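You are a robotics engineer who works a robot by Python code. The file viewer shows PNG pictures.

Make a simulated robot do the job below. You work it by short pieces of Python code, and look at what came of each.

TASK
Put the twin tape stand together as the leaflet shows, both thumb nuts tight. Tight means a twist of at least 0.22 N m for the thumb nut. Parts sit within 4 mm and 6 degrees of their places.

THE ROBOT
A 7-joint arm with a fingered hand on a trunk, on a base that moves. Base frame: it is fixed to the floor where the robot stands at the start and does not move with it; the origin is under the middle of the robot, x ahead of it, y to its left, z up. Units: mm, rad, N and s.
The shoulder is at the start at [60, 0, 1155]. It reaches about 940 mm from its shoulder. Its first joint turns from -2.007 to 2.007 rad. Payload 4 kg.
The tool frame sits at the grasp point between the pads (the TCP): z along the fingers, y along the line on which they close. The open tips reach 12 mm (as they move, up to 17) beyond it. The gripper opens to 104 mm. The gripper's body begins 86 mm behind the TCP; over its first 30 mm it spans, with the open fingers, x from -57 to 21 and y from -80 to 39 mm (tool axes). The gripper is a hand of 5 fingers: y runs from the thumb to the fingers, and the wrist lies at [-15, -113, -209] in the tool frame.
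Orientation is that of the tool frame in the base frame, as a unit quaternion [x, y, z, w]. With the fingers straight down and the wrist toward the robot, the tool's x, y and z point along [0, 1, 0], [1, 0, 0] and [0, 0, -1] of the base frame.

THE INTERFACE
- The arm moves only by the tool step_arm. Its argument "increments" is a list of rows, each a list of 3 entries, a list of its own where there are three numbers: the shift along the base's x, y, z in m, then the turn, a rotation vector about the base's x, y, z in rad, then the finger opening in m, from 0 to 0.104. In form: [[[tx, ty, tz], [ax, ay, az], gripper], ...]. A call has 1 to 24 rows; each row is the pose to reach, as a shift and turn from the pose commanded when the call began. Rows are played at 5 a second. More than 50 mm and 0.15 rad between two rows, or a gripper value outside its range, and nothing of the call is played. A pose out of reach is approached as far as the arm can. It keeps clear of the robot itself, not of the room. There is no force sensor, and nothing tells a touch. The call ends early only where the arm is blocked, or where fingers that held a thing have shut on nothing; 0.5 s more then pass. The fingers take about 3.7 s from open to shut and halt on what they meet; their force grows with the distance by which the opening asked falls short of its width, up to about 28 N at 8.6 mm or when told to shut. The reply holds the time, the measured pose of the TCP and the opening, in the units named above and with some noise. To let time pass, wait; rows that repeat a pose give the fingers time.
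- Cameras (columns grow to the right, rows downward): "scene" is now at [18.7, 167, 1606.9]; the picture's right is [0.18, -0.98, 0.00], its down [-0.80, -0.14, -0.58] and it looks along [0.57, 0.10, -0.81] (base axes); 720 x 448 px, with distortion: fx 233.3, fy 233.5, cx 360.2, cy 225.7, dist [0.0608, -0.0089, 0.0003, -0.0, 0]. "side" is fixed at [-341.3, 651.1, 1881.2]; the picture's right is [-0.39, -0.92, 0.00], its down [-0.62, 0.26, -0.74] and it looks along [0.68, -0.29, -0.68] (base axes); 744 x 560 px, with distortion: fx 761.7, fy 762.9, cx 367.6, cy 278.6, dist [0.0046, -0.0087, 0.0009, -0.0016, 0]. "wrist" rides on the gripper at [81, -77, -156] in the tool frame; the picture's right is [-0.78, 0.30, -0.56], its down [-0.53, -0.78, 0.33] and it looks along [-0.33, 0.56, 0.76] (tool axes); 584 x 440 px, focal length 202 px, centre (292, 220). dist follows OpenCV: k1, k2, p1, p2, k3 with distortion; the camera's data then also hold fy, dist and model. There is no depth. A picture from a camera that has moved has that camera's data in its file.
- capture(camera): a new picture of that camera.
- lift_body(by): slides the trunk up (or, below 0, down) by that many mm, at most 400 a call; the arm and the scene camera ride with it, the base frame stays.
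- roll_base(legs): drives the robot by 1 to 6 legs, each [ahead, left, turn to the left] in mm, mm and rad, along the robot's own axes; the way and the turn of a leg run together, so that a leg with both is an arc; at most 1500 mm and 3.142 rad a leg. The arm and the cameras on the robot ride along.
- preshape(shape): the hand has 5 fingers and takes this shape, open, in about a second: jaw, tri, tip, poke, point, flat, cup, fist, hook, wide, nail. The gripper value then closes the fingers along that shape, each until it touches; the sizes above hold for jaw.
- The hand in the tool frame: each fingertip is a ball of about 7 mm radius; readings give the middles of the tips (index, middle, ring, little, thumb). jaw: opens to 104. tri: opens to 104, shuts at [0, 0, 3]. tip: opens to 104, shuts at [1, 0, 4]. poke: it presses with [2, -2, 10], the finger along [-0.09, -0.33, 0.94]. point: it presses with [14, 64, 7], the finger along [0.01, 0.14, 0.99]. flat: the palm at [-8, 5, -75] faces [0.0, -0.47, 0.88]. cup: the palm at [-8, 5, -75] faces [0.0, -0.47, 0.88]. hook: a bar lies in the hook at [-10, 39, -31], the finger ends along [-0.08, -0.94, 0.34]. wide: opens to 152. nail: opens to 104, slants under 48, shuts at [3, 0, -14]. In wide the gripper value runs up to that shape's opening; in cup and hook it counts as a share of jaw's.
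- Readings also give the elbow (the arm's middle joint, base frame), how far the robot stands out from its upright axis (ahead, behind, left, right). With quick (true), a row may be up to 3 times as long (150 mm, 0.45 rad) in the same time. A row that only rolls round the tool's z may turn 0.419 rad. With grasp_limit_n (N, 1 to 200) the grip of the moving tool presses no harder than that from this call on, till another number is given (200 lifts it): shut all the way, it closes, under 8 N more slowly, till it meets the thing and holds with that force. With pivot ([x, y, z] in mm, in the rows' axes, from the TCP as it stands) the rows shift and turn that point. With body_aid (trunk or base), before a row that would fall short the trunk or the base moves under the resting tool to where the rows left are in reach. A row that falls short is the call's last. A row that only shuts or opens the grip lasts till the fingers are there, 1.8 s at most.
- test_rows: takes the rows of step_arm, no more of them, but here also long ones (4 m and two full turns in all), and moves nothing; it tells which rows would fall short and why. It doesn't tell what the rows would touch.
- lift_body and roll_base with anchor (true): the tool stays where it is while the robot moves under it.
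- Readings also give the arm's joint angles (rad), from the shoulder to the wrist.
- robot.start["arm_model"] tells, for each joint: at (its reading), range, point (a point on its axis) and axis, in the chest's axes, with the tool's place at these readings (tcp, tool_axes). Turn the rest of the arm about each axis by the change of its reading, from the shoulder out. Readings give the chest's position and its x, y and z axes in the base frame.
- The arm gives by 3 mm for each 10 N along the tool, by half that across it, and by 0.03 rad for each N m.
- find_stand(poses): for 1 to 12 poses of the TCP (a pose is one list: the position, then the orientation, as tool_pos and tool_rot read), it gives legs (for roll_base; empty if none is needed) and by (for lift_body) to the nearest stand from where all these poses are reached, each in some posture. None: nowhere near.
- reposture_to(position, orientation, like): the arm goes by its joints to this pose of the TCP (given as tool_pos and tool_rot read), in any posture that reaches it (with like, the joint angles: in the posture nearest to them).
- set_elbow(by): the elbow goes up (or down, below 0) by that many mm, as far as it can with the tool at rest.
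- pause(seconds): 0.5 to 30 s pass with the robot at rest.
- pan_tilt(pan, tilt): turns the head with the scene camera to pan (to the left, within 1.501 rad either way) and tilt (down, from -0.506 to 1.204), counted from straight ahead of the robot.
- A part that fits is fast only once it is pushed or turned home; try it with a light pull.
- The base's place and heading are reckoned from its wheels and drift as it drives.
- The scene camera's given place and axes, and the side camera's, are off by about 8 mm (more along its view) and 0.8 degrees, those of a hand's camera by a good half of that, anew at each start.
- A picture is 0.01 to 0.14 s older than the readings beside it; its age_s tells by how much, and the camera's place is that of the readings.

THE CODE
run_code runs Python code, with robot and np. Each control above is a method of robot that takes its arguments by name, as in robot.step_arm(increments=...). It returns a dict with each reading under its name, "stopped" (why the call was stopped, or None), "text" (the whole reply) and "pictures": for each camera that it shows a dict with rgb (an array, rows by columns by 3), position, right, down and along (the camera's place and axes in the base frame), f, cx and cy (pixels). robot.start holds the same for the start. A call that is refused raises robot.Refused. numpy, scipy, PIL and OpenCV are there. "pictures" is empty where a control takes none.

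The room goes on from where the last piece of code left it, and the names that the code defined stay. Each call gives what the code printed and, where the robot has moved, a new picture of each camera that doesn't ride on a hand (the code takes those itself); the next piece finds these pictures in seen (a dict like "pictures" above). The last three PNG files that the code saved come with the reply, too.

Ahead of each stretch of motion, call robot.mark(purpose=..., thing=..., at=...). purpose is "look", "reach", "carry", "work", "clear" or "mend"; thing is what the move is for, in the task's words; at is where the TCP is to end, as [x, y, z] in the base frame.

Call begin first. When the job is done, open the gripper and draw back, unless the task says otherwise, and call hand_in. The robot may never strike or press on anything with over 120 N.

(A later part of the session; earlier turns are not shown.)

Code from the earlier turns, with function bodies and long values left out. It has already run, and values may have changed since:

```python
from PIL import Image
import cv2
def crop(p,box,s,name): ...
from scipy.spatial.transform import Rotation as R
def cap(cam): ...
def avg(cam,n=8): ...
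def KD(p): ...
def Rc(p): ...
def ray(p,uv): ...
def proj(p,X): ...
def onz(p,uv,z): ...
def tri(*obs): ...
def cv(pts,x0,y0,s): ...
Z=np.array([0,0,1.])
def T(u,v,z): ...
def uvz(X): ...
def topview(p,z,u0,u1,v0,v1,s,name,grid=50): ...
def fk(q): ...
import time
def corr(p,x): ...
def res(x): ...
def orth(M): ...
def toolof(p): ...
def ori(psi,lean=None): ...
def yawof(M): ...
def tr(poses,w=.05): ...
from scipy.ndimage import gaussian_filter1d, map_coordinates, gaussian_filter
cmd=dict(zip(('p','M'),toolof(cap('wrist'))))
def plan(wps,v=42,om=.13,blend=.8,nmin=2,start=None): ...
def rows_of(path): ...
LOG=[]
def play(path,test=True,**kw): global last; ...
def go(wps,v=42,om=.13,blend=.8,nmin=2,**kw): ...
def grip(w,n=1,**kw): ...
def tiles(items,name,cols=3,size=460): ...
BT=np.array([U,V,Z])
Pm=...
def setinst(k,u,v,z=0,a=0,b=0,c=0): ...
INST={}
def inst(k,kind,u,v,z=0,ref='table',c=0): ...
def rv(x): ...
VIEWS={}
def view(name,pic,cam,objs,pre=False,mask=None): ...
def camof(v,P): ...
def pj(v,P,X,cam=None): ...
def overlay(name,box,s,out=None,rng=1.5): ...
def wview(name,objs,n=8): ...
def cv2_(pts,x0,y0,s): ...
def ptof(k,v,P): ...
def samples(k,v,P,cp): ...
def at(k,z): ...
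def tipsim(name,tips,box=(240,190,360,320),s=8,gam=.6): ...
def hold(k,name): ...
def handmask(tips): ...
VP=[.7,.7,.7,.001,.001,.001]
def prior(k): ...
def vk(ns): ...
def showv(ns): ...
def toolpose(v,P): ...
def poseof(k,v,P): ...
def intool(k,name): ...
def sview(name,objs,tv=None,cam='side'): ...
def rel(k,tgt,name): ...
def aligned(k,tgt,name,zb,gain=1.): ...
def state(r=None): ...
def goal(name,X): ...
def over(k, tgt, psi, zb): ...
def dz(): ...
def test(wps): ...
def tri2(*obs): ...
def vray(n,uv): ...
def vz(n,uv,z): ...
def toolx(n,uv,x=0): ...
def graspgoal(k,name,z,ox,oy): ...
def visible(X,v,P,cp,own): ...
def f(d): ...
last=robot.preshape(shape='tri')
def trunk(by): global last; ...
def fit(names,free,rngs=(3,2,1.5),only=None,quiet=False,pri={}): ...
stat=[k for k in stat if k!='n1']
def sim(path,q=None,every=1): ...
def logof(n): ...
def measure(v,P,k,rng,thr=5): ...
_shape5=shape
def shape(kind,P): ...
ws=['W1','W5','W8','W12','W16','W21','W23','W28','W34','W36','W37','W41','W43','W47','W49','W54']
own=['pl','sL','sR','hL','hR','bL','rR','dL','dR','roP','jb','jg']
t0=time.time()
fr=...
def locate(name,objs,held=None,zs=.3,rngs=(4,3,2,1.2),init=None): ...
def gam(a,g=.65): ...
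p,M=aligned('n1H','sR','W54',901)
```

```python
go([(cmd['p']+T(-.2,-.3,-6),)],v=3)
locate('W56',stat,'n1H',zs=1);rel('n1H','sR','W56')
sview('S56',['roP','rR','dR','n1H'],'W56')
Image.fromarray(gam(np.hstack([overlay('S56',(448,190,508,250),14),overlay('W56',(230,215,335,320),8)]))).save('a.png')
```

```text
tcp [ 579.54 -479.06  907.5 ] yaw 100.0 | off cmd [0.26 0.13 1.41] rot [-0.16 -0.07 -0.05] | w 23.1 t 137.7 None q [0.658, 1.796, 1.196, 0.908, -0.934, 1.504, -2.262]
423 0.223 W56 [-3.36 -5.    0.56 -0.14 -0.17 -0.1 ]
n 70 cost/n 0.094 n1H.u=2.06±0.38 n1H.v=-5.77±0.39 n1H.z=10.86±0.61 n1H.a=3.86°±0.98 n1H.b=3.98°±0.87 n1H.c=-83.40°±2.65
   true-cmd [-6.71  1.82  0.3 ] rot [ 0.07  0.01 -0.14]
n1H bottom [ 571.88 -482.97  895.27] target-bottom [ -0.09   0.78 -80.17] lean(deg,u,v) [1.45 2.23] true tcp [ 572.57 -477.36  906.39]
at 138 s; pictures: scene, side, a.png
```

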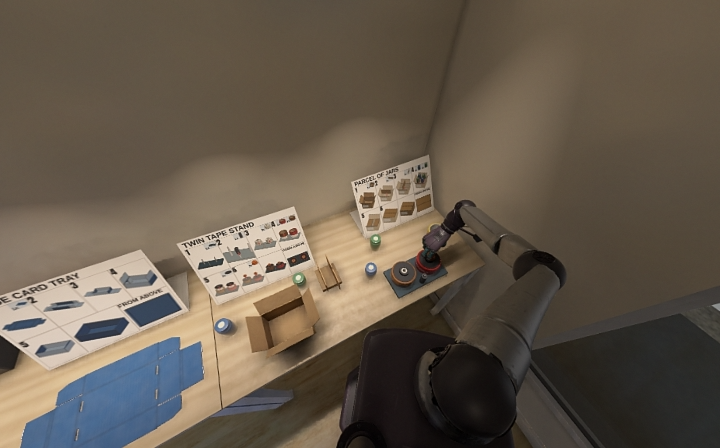

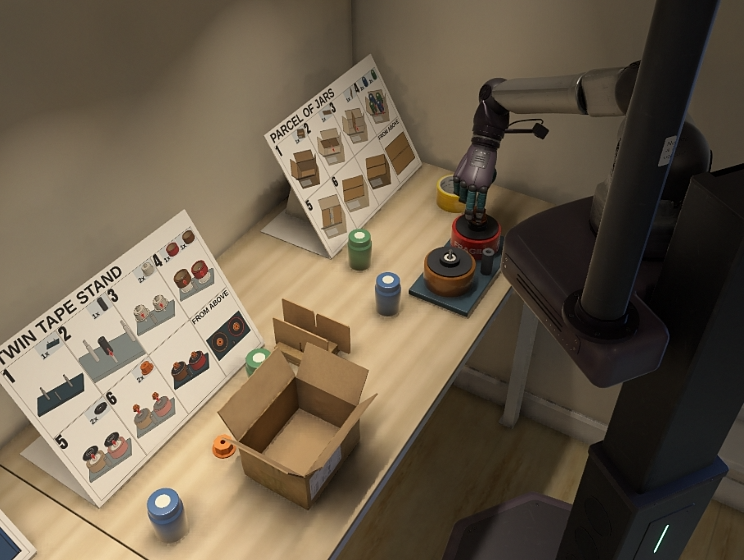

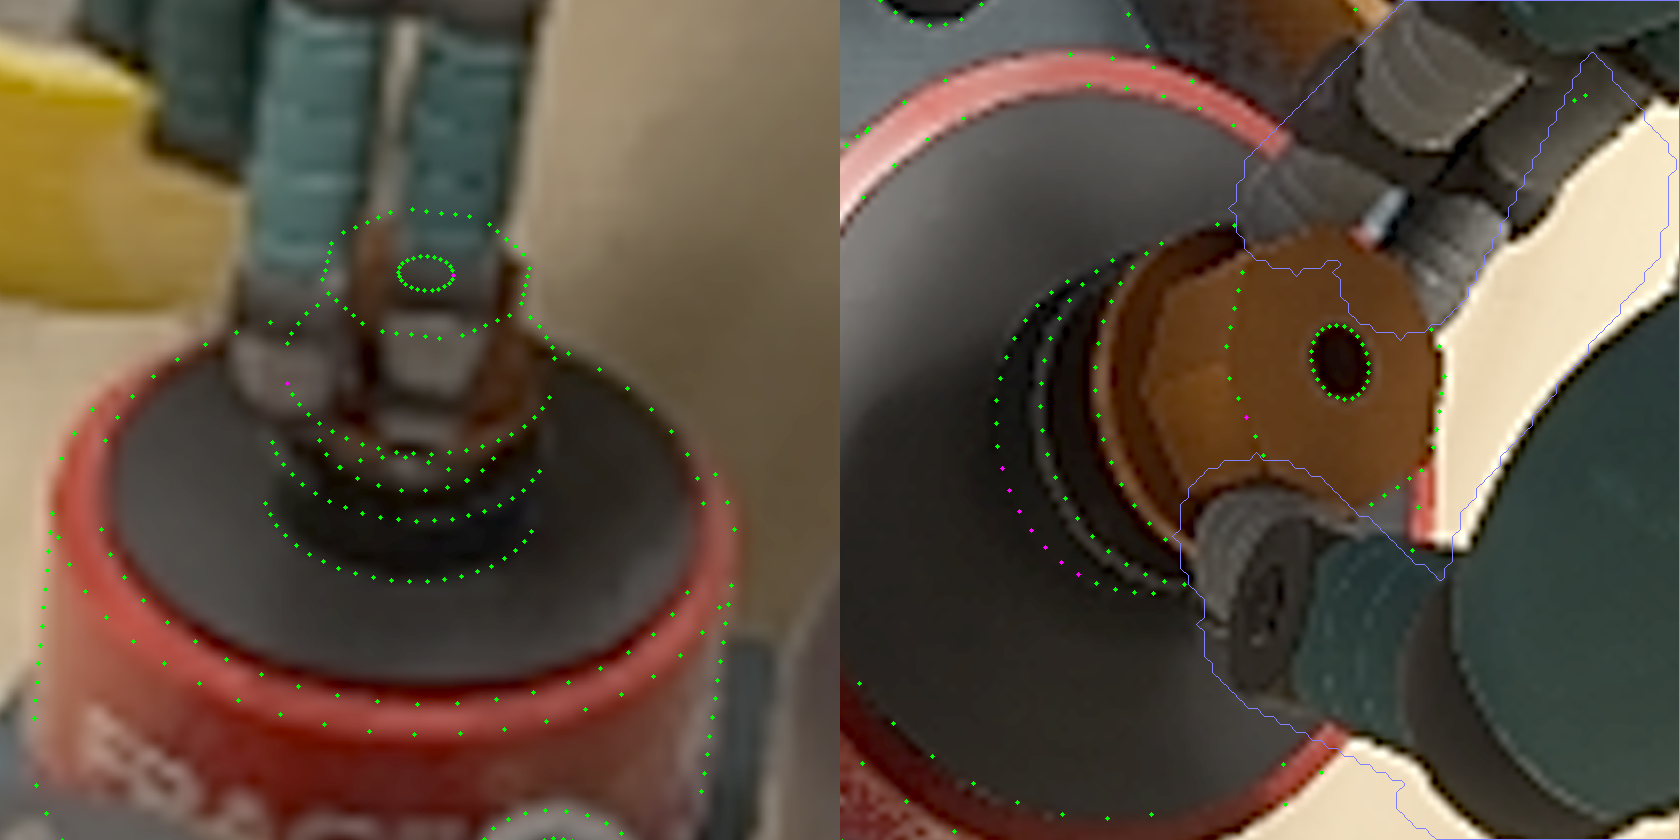

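```python
DEL=np.array([1.3,3.3,0])
def screw(name,k,tgt,dpsi,dzz,shift=(0,0),right=0.,om=.13,**kw):
    # turn about the spindle's axis by dpsi (deg), sinking dzz; shift and righting are blended in
    tp,tM=toolpose(VIEWS[name],Pm);o,Mo=poseof(k,VIEWS[name],Pm);c=o+Mo[:,2]*3
    piv=tM.T@(c-tp)+DEL;P0=cmd['p']+cmd['M']@piv;rr=BT.T@np.cross(Mo[:,2],Z)*right
    n=max(3,int(np.ceil(abs(np.radians(dpsi))/om))+1);t=np.linspace(0,n,2001);vel=np.minimum(1,np.minimum(t,n-t));f=np.cumsum(vel);f=np.interp(np.arange(1,n+1),t,f/f[-1]);path=[]
    for a in f:
        M=rv(Z*np.radians(dpsi)*a)@rv(rr*min(1,a*2))@cmd['M'];path.append((P0+T(shift[0],shift[1],dzz)*a-M@piv,M,cmd['w']))
    return play(path,**kw)
def look(name,k,tgt,out='a.png',zs=1):
    locate(name,stat,k,zs=zs);r=rel(k,tgt,name);Mo=poseof(k,VIEWS[name],Pm)[1];print('   nut angle mod45 %.1f'%(np.degrees(np.arctan2(Mo[1,0],Mo[0,0]))%45),last['fingertips'][0],last['fingertips'][1],last['fingertips'][4])
    sn='S'+name[1:];sview(sn,['roP','rR','dR','bL','dL',k],name);c=pj(VIEWS[sn],Pm,uvz(at(tgt,890)))[0].round()
    Image.fromarray(gam(np.hstack([overlay(sn,(c[0]-30,c[1]-30,c[0]+30,c[1]+30),14),overlay(name,(215,195,355,335),6)]))).save(out);return r
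robot.mark(purpose='work',thing='first thumb nut',at=list(at('sR',895)))
screw('W56','n1H','sR',-40,-2.5,shift=(0,.4),right=.7,om=.1)
look('W57','n1H','sR')
```

```text
tcp [ 580.96 -480.84  905.2 ] yaw 60.2 | off cmd [0.92 0.18 1.5 ] rot [-0.31 -0.15  0.1 ] | w 23.2 t 139.9 None q [0.937, 1.815, 1.199, 1.206, -0.895, 1.054, -1.74]
540 0.265 W57 [-3.13 -3.23 -0.03 -0.11  0.04 -0.03]
n 69 cost/n 0.089 n1H.u=2.37±0.37 n1H.v=-6.17±0.37 n1H.z=10.84±0.61 n1H.a=3.42°±0.96 n1H.b=3.42°±0.75 n1H.c=-85.52°±2.36
   true-cmd [-4.75  2.93  0.34] rot [ 0.07 -0.07  0.01]
n1H bottom [ 571.06 -482.03  892.75] target-bottom [  0.73  -0.16 -77.64] lean(deg,u,v) [0.02 0.14] true tcp [ 575.3  -478.09  904.04]
   nut angle mod45 19.5 [9.0, 16.0, 4.1] [-9.4, 16.0, 4.0] [-0.1, -23.1, 3.8]
at 140 s; pictures: scene, side, a.png
```

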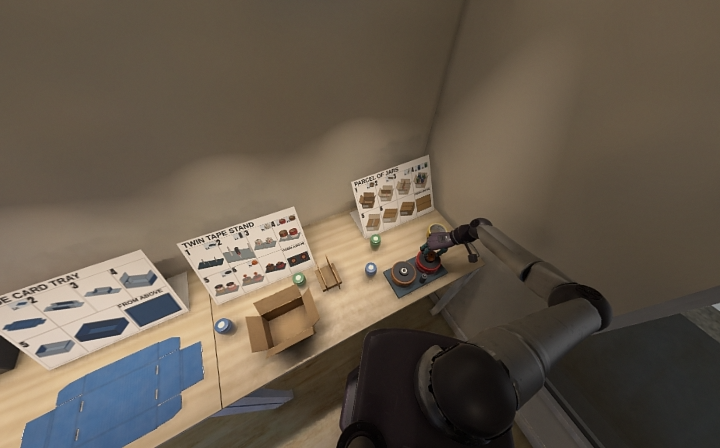

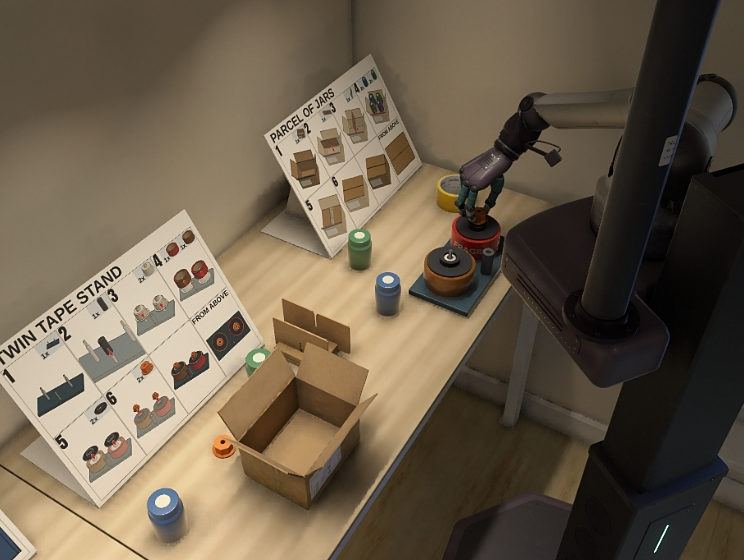

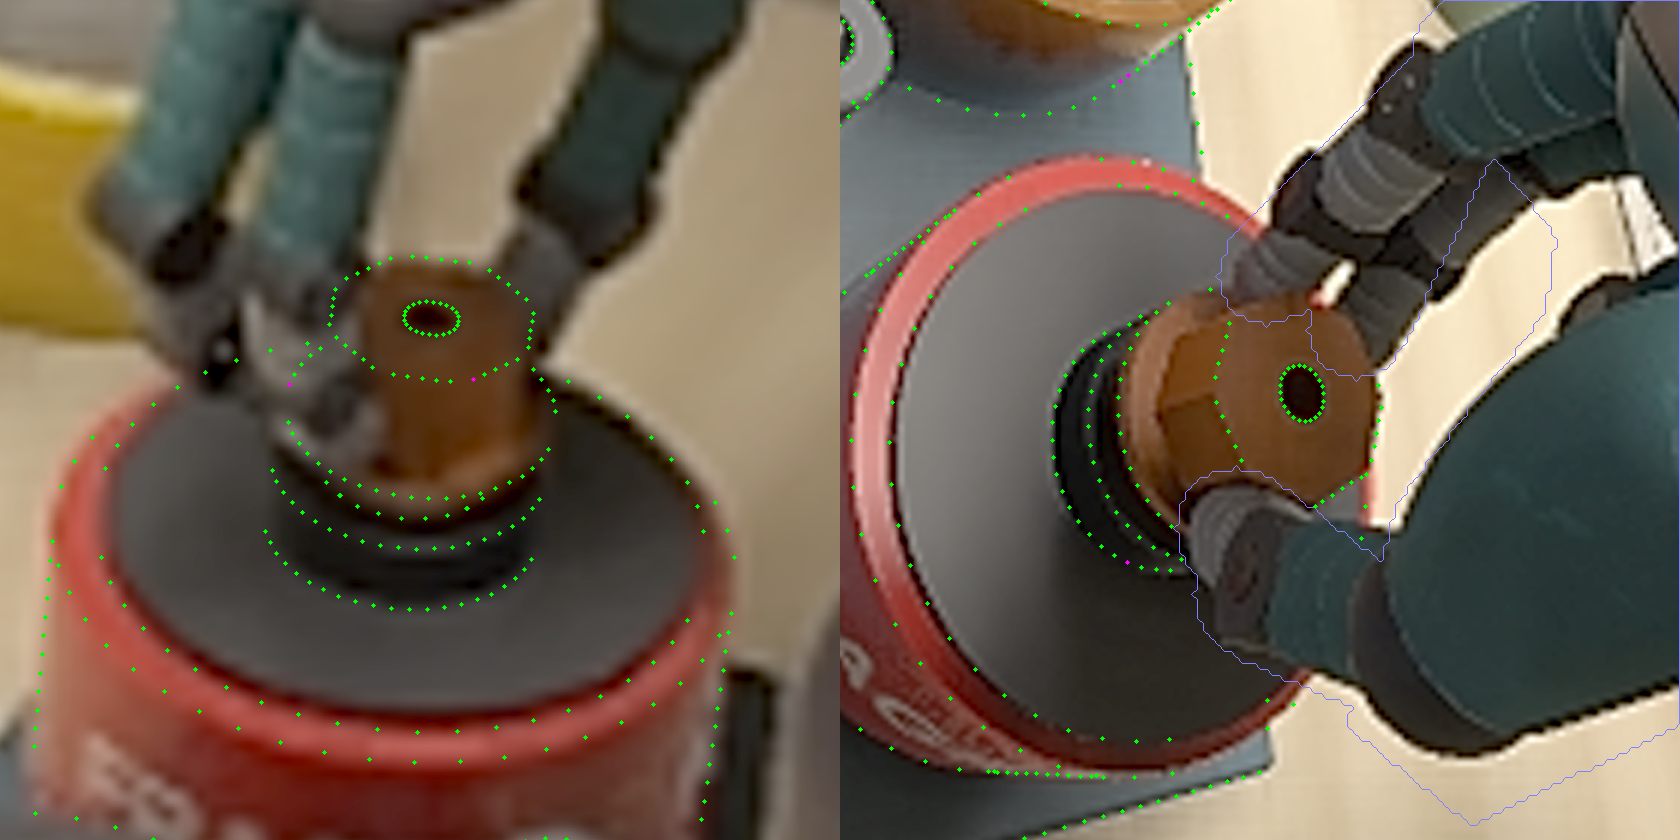

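```python
screw('W57','n1H','sR',-50,-3,shift=(.4,-.1),om=.12)
look('W58','n1H','sR')
```

```text
tcp [ 578.33 -484.61  901.8 ] yaw 10.2 | off cmd [-1.12 -0.48  1.1 ] rot [-0.16 -0.13  0.07] | w 22.2 t 142.4 None q [0.967, 1.548, 0.806, 1.606, -0.984, 0.122, -0.761]
524 0.309 W58 [-1.5  -1.85 -0.22 -0.08  0.12 -0.02]
n 68 cost/n 0.239 n1H.u=0.59±0.45 n1H.v=-5.09±0.63 n1H.z=11.95±0.72 n1H.a=1.59°±1.35 n1H.b=2.09°±0.75 n1H.c=-79.31°±2.27
   true-cmd [-2.15  2.04 -0.17] rot [ 0.14 -0.21  0.15]
n1H bottom [ 573.02 -482.97  888.29] target-bottom [ -1.23   0.78 -73.18] lean(deg,u,v) [-2.03  0.9 ] true tcp [ 577.3  -482.09  900.53]
   nut angle mod45 20.9 [9.0, 16.0, 4.1] [-8.6, 14.4, 2.4] [-0.8, -21.7, 3.2]
at 142 s; pictures: scene, side, a.png
```

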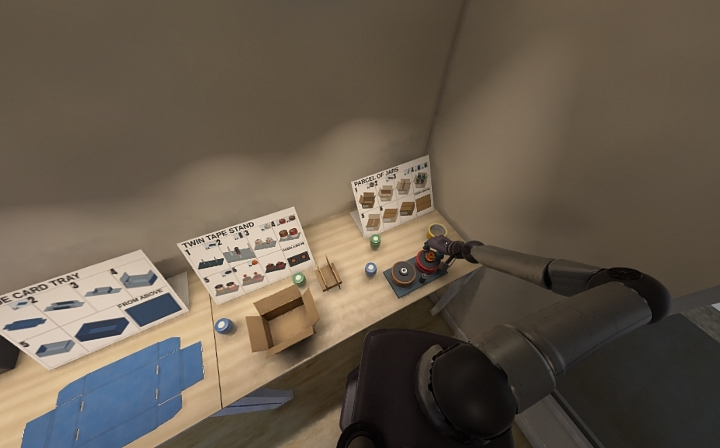

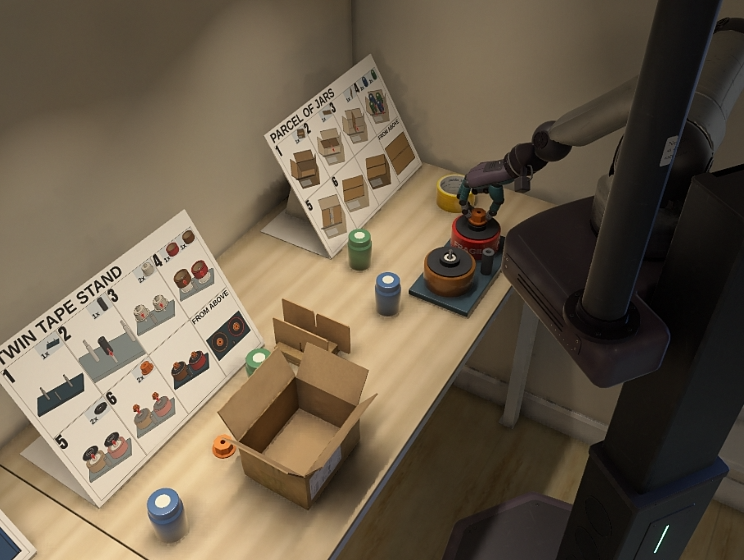

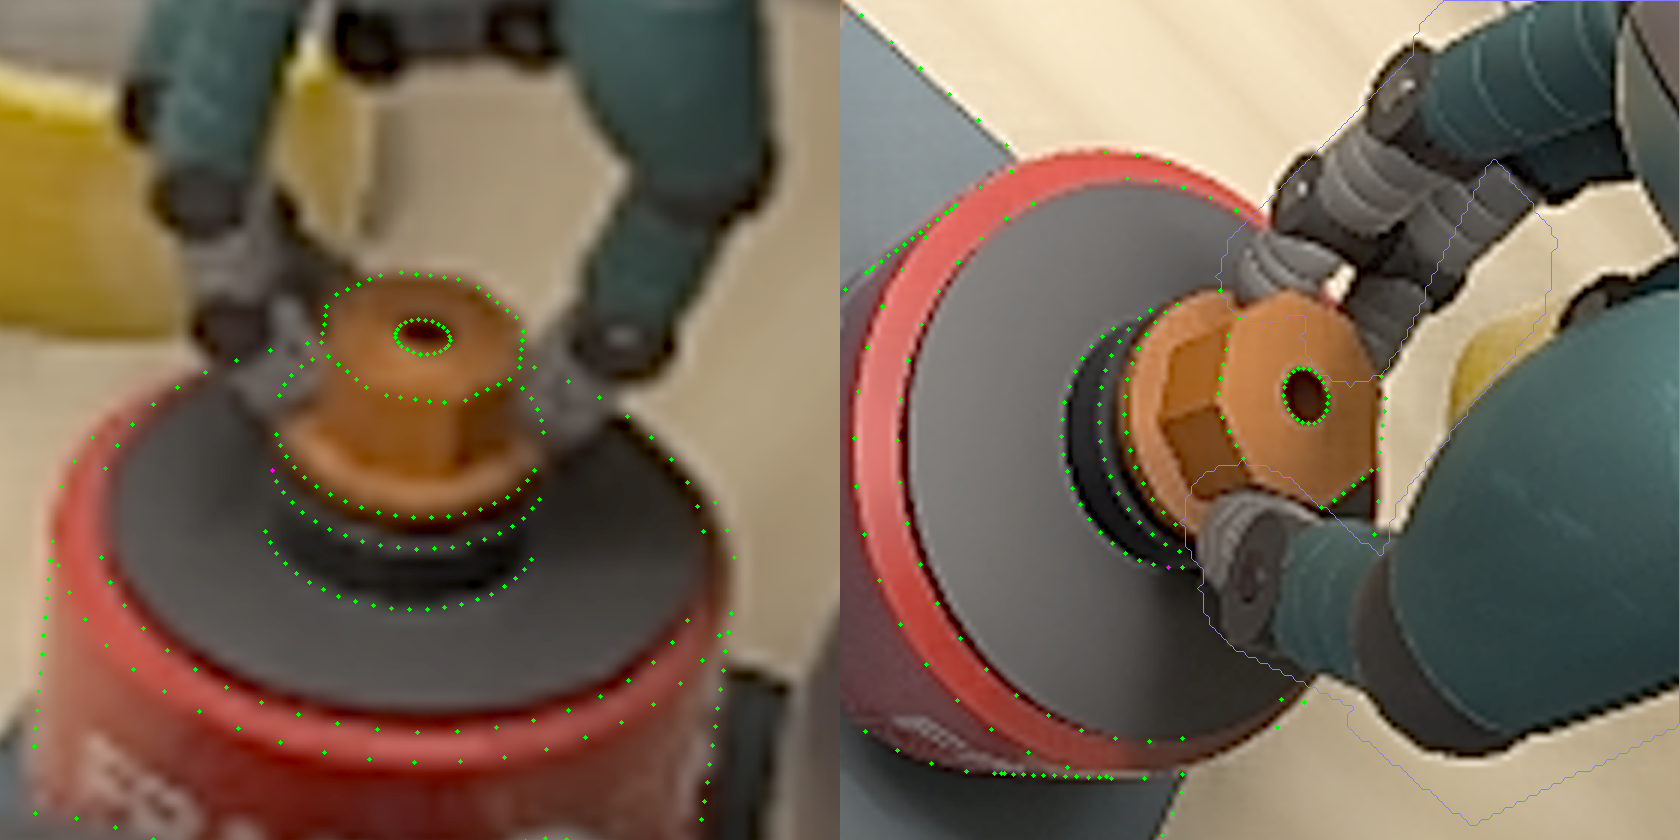

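```python
_shape6=shape
def shape(kind,P):
    if kind=='nut':return [(P['n.rf'],0,P['n.hf'],'t'),(P['n.ro']*.92,P['n.hf'],P['n.h'],'')],[(P['n.ri'],P['n.h'])]
    return _shape6(kind,P)
Pm['n.hf']=2.5;Pm['n.rf']=20
fit(['W23','W28','W29','W44','W45','W46','W50'],['n.rf','n.hf'],only=['n1'],rngs=(1.,1.))
def nutz(name,k,tgt,held=None,side=True,rngs=(2,1.2)):
    ns=[name]+(['S'+name[1:]] if side else [])
    if held:
        o,Mo=poseof(held,VIEWS[name],Pm);inst(k,'nut',Pm[tgt+'.u'],Pm[tgt+'.v'],z=o[2]-Pm['zt']-Pm['pl.H'],ref='plate',c=np.arctan2(Mo[1,0],Mo[0,0]))
    keep={n:VIEWS[n]['objs'] for n in ns}
    for n in ns:VIEWS[n]['objs']=[x for x in keep[n] if x not in(held,k)]+[k]
    fit(ns,[k+'.'+a for a in 'uvzc'],only=[k],rngs=rngs,pri={k+'.u':(Pm[tgt+'.u'],.4),k+'.v':(Pm[tgt+'.v'],.4),k+'.c':(Pm[k+'.c'],1)},quiet=True)
    z=Pm[k+'.z']+Pm['zt']+Pm['pl.H'];print(name,'nut bottom z %.1f'%z,'uv %.1f %.1f'%(Pm[k+'.u'],Pm[k+'.v']),'angle mod45 %.1f'%(np.degrees(Pm[k+'.c'])%45),'in tool',intool(k,name)[0])
    if held:
        for n in ns:VIEWS[n]['objs']=keep[n]
    return z
for n in('W56','W57','W58'):
    fit([n],['n1H.'+a for a in 'uvzabc'],only=['n1H'],pri={'n1H.z':(11,1)},rngs=(2,1.2));nutz(n,'nR','sR','n1H',side=n!='W56')
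```

```text
n 673 cost/n 0.152 n.rf=20.01±0.05 n.hf=2.26±0.12
n 72 cost/n 0.066 n1H.u=1.72±0.37 n1H.v=-5.57±0.45 n1H.z=11.27±0.61 n1H.a=3.89°±1.06 n1H.b=3.89°±0.86 n1H.c=-83.32°±2.59
W56 nut bottom z 895.4 uv 572.2 -482.3 angle mod45 15.9 in tool [ 1.59 -5.21 10.74]
n 72 cost/n 0.060 n1H.u=2.13±0.37 n1H.v=-5.65±0.42 n1H.z=11.34±0.61 n1H.a=2.74°±0.97 n1H.b=3.55°±0.81 n1H.c=-84.28°±2.28
W57 nut bottom z 892.4 uv 571.5 -481.9 angle mod45 19.6 in tool [ 2.12 -5.87 11.25]
n 68 cost/n 0.078 n1H.u=1.86±0.37 n1H.v=-6.16±0.42 n1H.z=10.95±0.61 n1H.a=3.13°±0.95 n1H.b=4.10°±0.72 n1H.c=-80.62°±2.26
W58 nut bottom z 889.1 uv 571.7 -482.1 angle mod45 19.8 in tool [ 1.65 -6.18 10.96]
at 142 s; pictures: none, as the robot has not moved
```

```python
screw('W58','n1H','sR',-55,-2.2,om=.12)
look('W59','n1H','sR');nutz('W59','nR','sR','n1H')
```

```text
tcp [ 575.99 -484.76  901.2 ] yaw -44.6 | off cmd [-0.68  0.67  2.7 ] rot [-0.25 -0.08  0.28] | w 22.9 t 144.7 None q [0.298, 1.262, 0.215, 1.812, 0.243, -0.656, -0.428]
351 0.227 W59 [-0.75 -0.77  0.83  0.14 -0.07  0.01]
n 70 cost/n 0.094 n1H.u=1.78±0.38 n1H.v=-5.31±0.44 n1H.z=10.65±0.62 n1H.a=3.45°±0.91 n1H.b=3.77°±0.68 n1H.c=-82.32°±2.09
   true-cmd [-2.46 -0.48  1.64] rot [-0.2  -0.07  0.08]
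n1H bottom [ 571.69 -481.82  889.1 ] target-bottom [  0.11  -0.37 -74.  ] lean(deg,u,v) [-0.13 -0.21] true tcp [ 574.2  -485.9   900.14]
   nut angle mod45 7.8 [8.9, 17.2, 3.7] [-9.0, 14.8, 3.0] [-0.8, -21.7, 3.2]
W59 nut bottom z 889.1 uv 571.7 -481.9 angle mod45 7.6 in tool [ 1.75 -5.23 10.66]
at 145 s; pictures: scene, side, a.png
```

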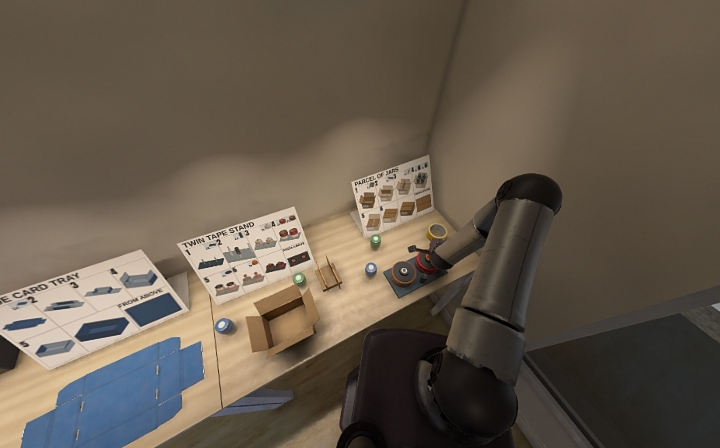

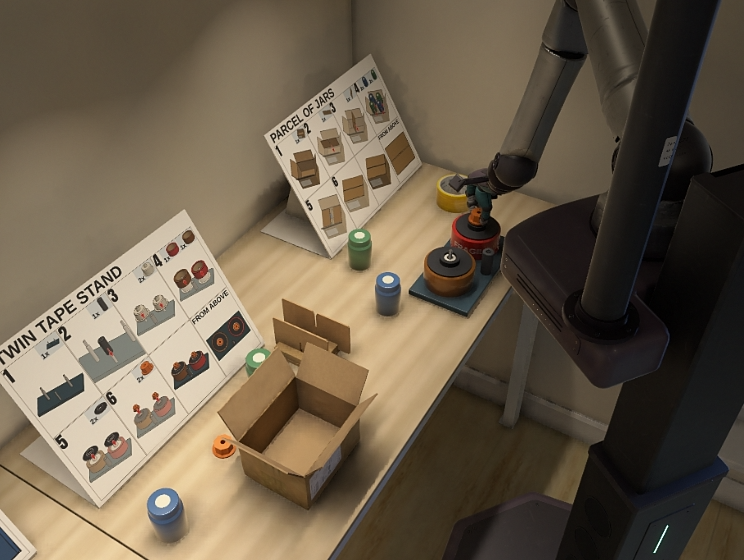

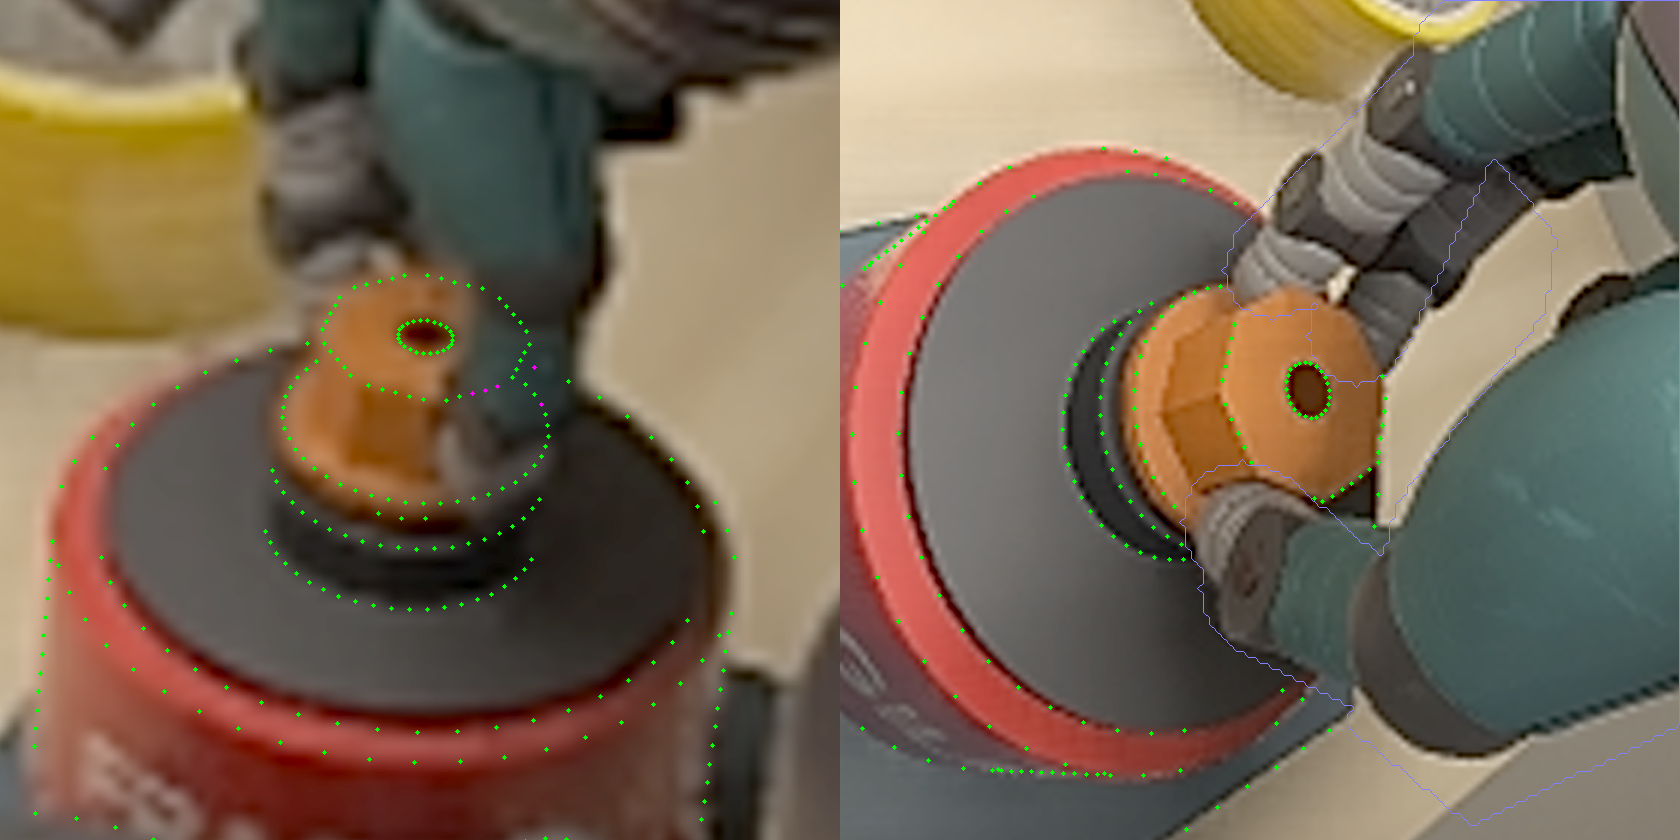

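```python
screw('W59','n1H','sR',-75,-.4,om=.13)
look('W60','n1H','sR');nutz('W60','nR','sR','n1H',side=False)
```

```text
tcp [ 572.96 -480.43  901.6 ] yaw -119.8 | off cmd [-1.64  2.29  3.5 ] rot [-0.04  0.24  0.11] | w 21.4 t 147.5 None q [0.086, 1.354, 0.337, 1.44, 1.744, -1.061, -0.529]
310 0.221 W60 [ 0.65 -1.47  3.33 -0.02 -0.12  0.08]
n 65 cost/n 0.244 n1H.u=3.42±0.47 n1H.v=-5.42±0.56 n1H.z=9.78±0.74 n1H.a=4.82°±1.02 n1H.b=5.52°±0.81 n1H.c=-82.27°±2.52
   true-cmd [-5.63 -1.58  2.2 ] rot [-0.17  0.45  0.08]
n1H bottom [ 573.75 -481.54  889.99] target-bottom [ -1.96  -0.65 -74.89] lean(deg,u,v) [-2.15 -0.2 ] true tcp [ 568.97 -484.31  900.29]
   nut angle mod45 22.8 [10.4, 16.9, 3.7] [-8.9, 15.2, 3.7] [-0.7, -21.2, 2.4]
W60 nut bottom z 888.7 uv 571.8 -482.0 angle mod45 23.4 in tool [ 2.04 -4.18 11.24]
at 147 s; pictures: scene, side, a.png
```

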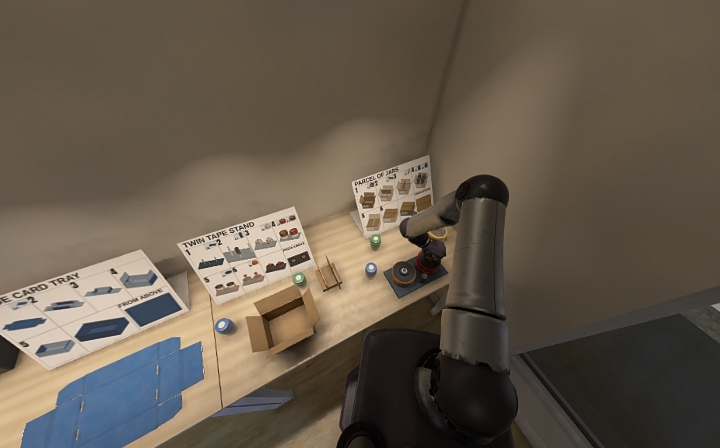

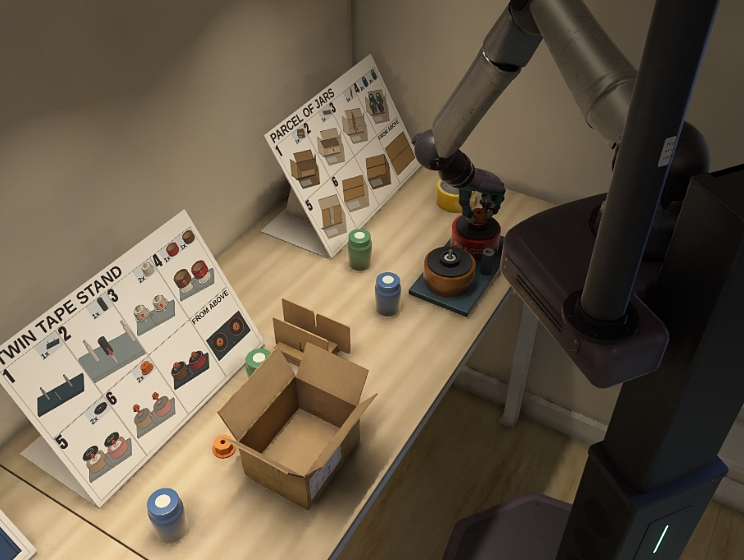

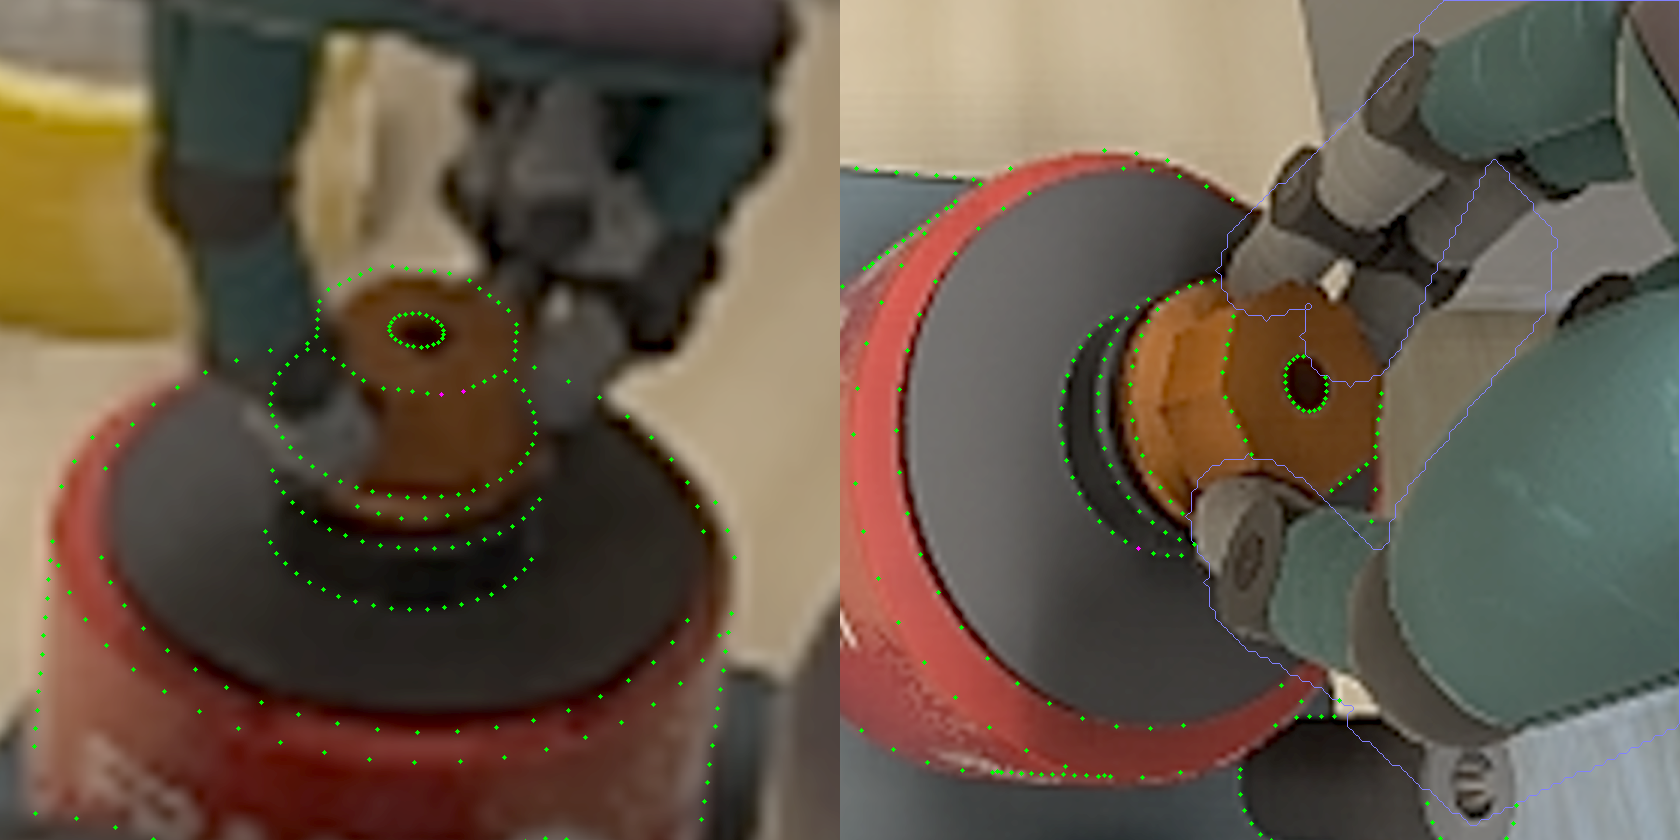

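```python
def settle(name,k,on):   # put the held-part estimate on the on-axis measurement
    o,M=intool(on,name);Pm[k+'.u'],Pm[k+'.v'],Pm[k+'.z']=o;ax=M[:,2];Pm[k+'.a']=np.arcsin(ax[1]);Pm[k+'.b']=-np.arcsin(ax[0])
settle('W60','n1H','nR')
screw('W60','n1H','sR',-95,-.5,om=.13)
look('W61','n1H','sR');nutz('W61','nR','sR','n1H')
overlay('W61',(0,0,584,440),2,'b.png');print(last['text'])
```

```text
tcp [ 577.86 -479.32  900.3 ] yaw 145.3 | off cmd [-0.47  2.24  2.7 ] rot [0.28 0.39 0.2 ] | w 23.9 t 150.7 None q [0.288, 1.644, 0.62, 0.731, 2.506, -1.621, 0.119]
249 0.233 W61 [-3.61 -6.14  2.1  -0.05 -0.27  0.19]
n 72 cost/n 0.308 n1H.u=3.58±0.58 n1H.v=-4.87±0.75 n1H.z=10.00±0.84 n1H.a=5.70°±1.75 n1H.b=5.12°±1.19 n1H.c=-82.60°±3.87
   true-cmd [-8.22  1.58  2.29] rot [0.54 0.38 0.15]
n1H bottom [ 571.87 -484.76  889.38] target-bottom [ -0.08   2.57 -74.28] lean(deg,u,v) [-0.71  2.26] true tcp [ 570.11 -479.97  899.89]
   nut angle mod45 17.5 [9.0, 17.8, 4.3] [-9.2, 16.4, 2.9] [0.8, -20.8, 1.6]
W61 nut bottom z 888.1 uv 571.6 -482.7 angle mod45 16.8 in tool [ 2.14 -3.53 11.5 ]
t: 150.7
tool_pos: [749.4, -45.5, 900.3]
tool_rot: [0.715, -0.698, -0.044, 0.002]
width: 23.9
shape: tri
fingertips: [[9.0, 17.8, 4.3], [-9.2, 16.4, 2.9], [-25.3, -4.9, -66.3], [-36.9, -4.4, -71.3], [0.8, -20.8, 1.6]]
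joint angles: [0.288, 1.644, 0.62, 0.731, 2.506, -1.621, 0.119]
elbow: [601.3, -97.9, 1312.3]
joints allow a turn about the tool's z of: [2.967, -6.283]
trunk travel left (down, up): [-920.0, 70.0]
robot x, y, heading: [202.7, 3.7, -0.007]
stands out: [729.0, 276.0, 276.0, 276.0]
chest position: [206.6, 0.7, 1338.3]
chest axes: [[1.0, -0.0017, -0.0017], [0.0017, 1.0, -0.0005], [0.0017, 0.0005, 1.0]]
head pan, tilt: [0.176, 0.949]
at 151 s; pictures: scene, side, a.png, b.png
```

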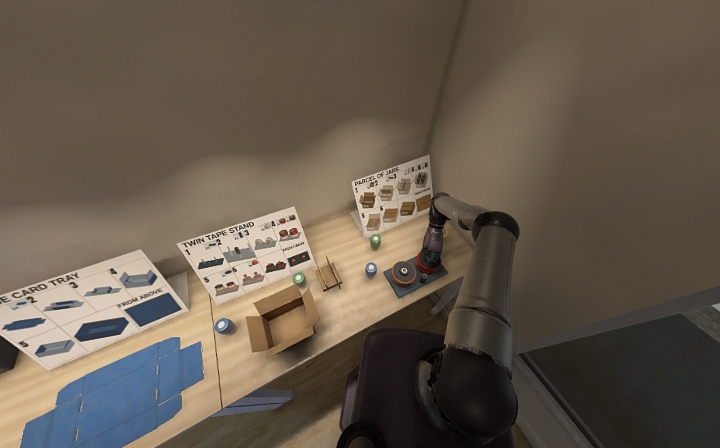

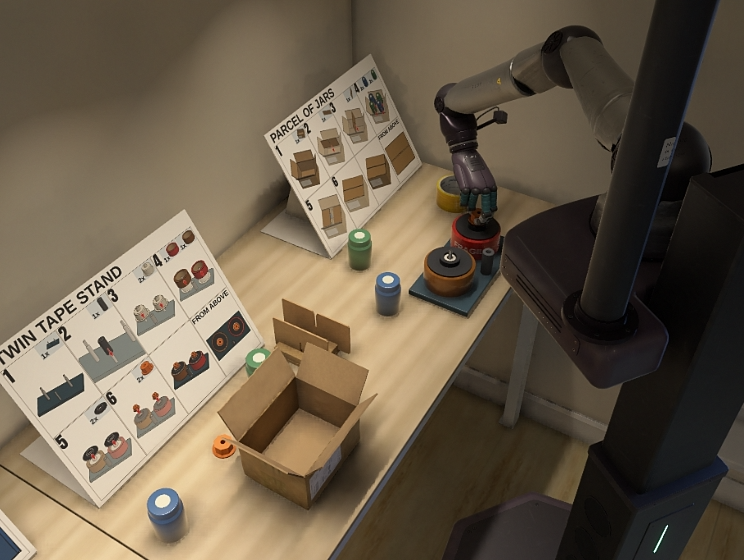

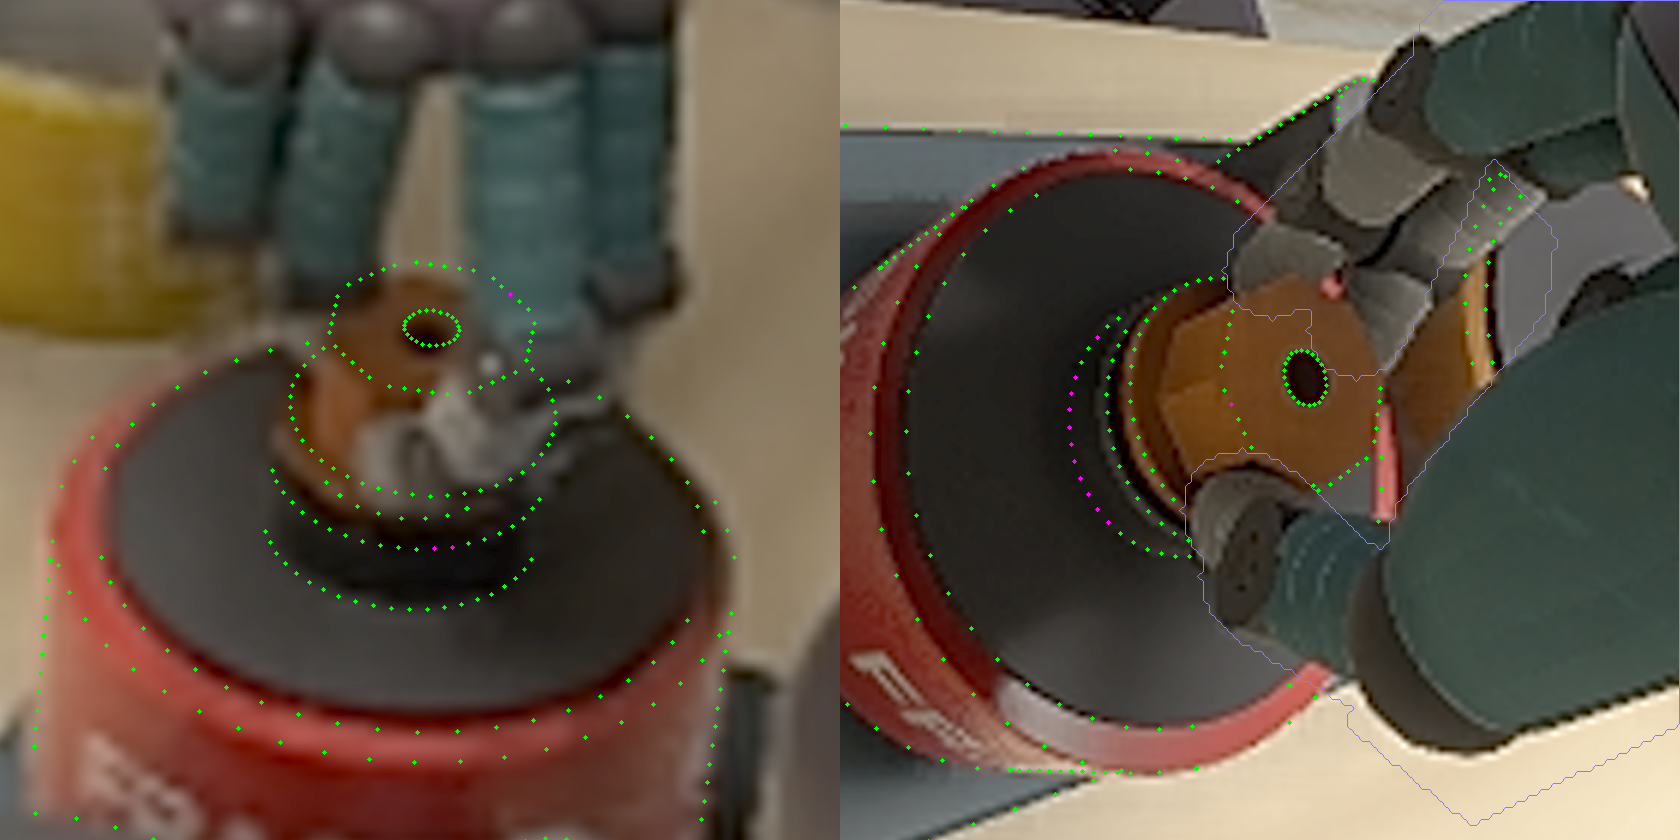

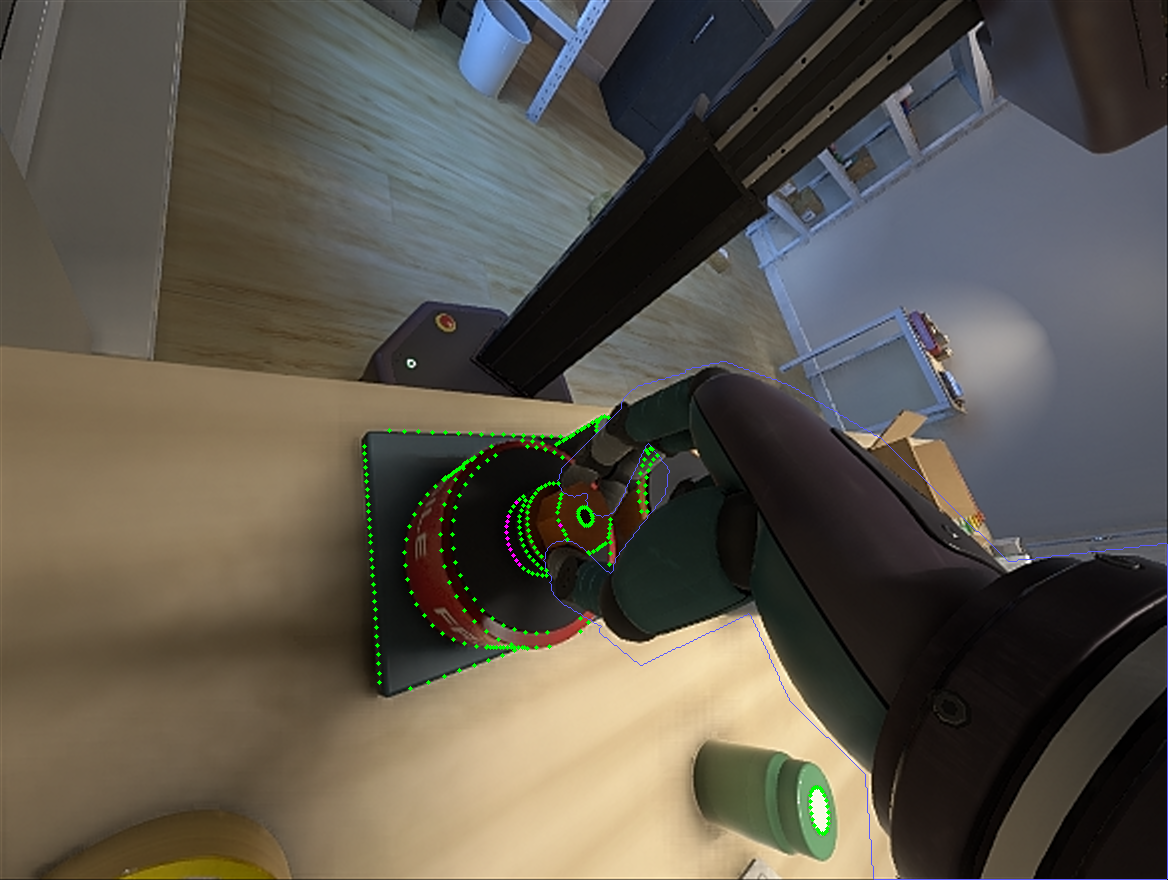

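```python
AXS=[]
for n in('W56','W57','W58','W59','W60','W61'):
    v=VIEWS[n];tp,tM=toolpose(v,Pm);a=uvz(v['cmd']['p']+v['cmd']['M']@(tM.T@(np.array([Pm['sR.u'],Pm['sR.v'],tp[2]])-tp)+DEL));AXS.append(a);print(n,a,tp[2])
AX={'sR':np.mean(AXS,0)[:2]}
PIV=np.array([1.6,-1.,0])
def spose(tgt,psi,z):
    M=ori(psi);return T(*AX[tgt],z)-M@PIV,M
def spin(tgt,psi0,psi1,z0,z1,w,om,ramp=1.):
    n=max(2,int(np.ceil(abs(np.radians(psi1-psi0))/om+ramp)));t=np.linspace(0,n,2001);vel=np.minimum(1,np.minimum(t,n-t)/ramp);f=np.cumsum(vel);f=np.interp(np.arange(1,n+1),t,f/f[-1])
    return [(*spose(tgt,psi0+(psi1-psi0)*a,z0+(z1-z0)*a),w) for a in f]
psi=yawof(cmd['M'])-360
p,M=spose('sR',psi,901)
path=[(cmd['p']+Z*1,cmd['M'],50),(cmd['p']+Z*2,cmd['M'],50)];st=dict(p=path[-1][0],M=cmd['M'],w=50)
path+=plan([(p,M)],start=st)[1:]+spin('sR',psi,106.8,901,900,50,.33,2)
print(len(path))
try: play(path)
except robot.Refused as e: print('refused',e)
```

```text
W56 [ 576.65 -480.99  906.15] 906.390797407237
W57 [ 577.06 -481.61  903.81] 904.0403214507987
W58 [ 576.96 -482.36  900.82] 900.5309159302069
W59 [ 577.51 -483.12  898.62] 900.1353178562828
W60 [ 576.9  -484.12  898.23] 900.2918768477483
W61 [ 576.56 -482.96  897.73] 899.8864945261467
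24
tcp [ 577.58 -480.72  901.8 ] yaw 106.9 | off cmd [-0.6   0.39  1.8 ] rot [-0.06 -0.34  0.08] | w 50.8 t 156.1 None q [0.586, 1.752, 1.089, 0.876, -0.892, 1.51, -2.353]
at 156 s; pictures: scene, side
```

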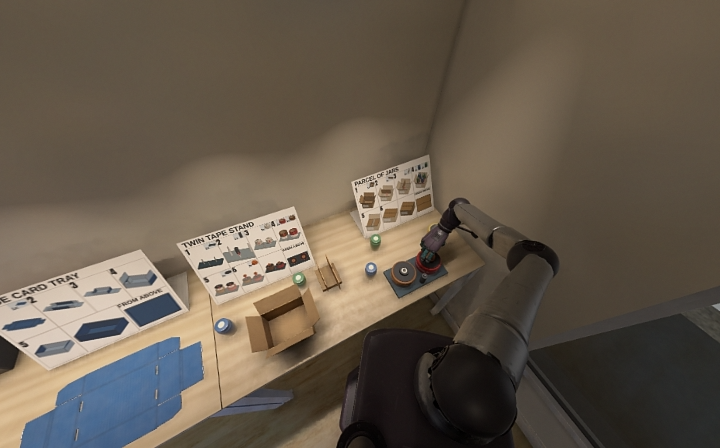

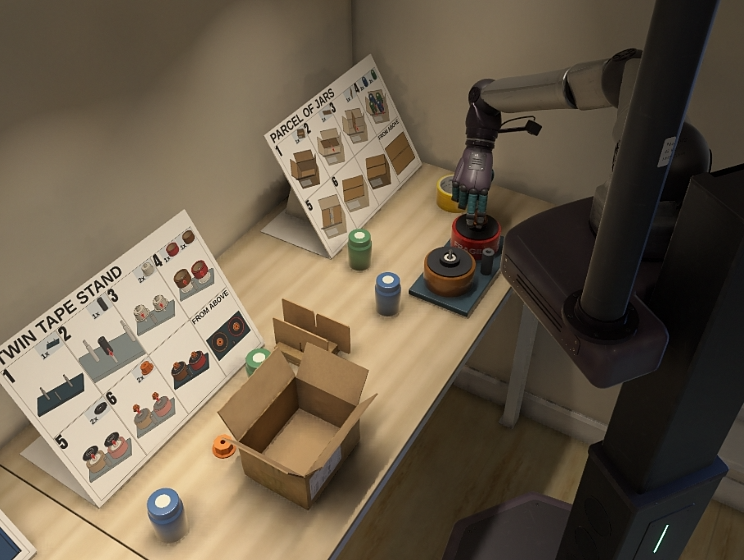

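```python
def look2(name,k,tgt,turned=0,side=False,out='a.png'):
    Pm[k+'.c']+=np.radians(turned)
    M=BT@cmd['M'];exp=uvz(cmd['p'])+M@DEL+np.r_[np.array([Pm[tgt+'.u'],Pm[tgt+'.v']])-AX[tgt],1]
    pic=cap('wrist');init=orth(Rc(pic))@BT.T@(exp-uvz(toolof(pic)[0]))
    objs=[x for x in stat if x!=k]
    v=wview(name,objs+[k]);v['cmd']=dict(cmd);v['read']=last;ks=vk([name]);Pm.update(zip(ks,list(init)+[0,0,0]))
    fit([name],ks[:3],only=objs,quiet=True,rngs=(5,4));c=fit([name],ks,only=objs,quiet=True,rngs=(3,2,1.2))
    tp,tM=toolpose(v,Pm);print(c[0],c[1],'true-cmd',tp-uvz(cmd['p']),'rot',np.degrees(R.from_matrix(tM@M.T).as_rotvec()),'tips',[last['fingertips'][i] for i in(0,1,4)])
    sn='S'+name[1:];sview(sn,['pl','roP','rR','dR','bL','dL',k],name)
    c0=Pm[k+'.c'];best=None
    for dc in(0,15,-15):
        Pm[k+'.c']=c0+np.radians(dc);n,co=fit([name],[k+'.c'],only=[k],quiet=True,rngs=(1.5,1.2),pri={k+'.c':(c0,2)})
        if best is None or co<best[0]-.003:best=(co,Pm[k+'.c'])
    Pm[k+'.c']=best[1];z=nutz(name,k,tgt,side=side)
    print('   nut minus hand angle %.1f'%((np.degrees(Pm[k+'.c'])-yawof(BT.T@tM)+22.5)%45-22.5))
    c=pj(VIEWS[sn],Pm,uvz(at(tgt,890)))[0].round()
    Image.fromarray(gam(np.hstack([overlay(sn,(c[0]-35,c[1]-25,c[0]+35,c[1]+45),12),overlay(name,(215,195,355,335),6)]))).save(out);return z
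look2('W62','nR','sR')
```

```text
376 0.226 true-cmd [-6.38  0.98  0.78] rot [ 0.15 -0.21 -0.17] tips [[9.5, 32.4, 3.6], [-9.1, 33.4, 4.1], [1.3, -33.1, 2.9]]
W62 nut bottom z 887.7 uv 571.7 -482.3 angle mod45 15.7 in tool [ 0.75 -2.13 13.08]
   nut minus hand angle -0.9
at 156 s; pictures: a.png
```

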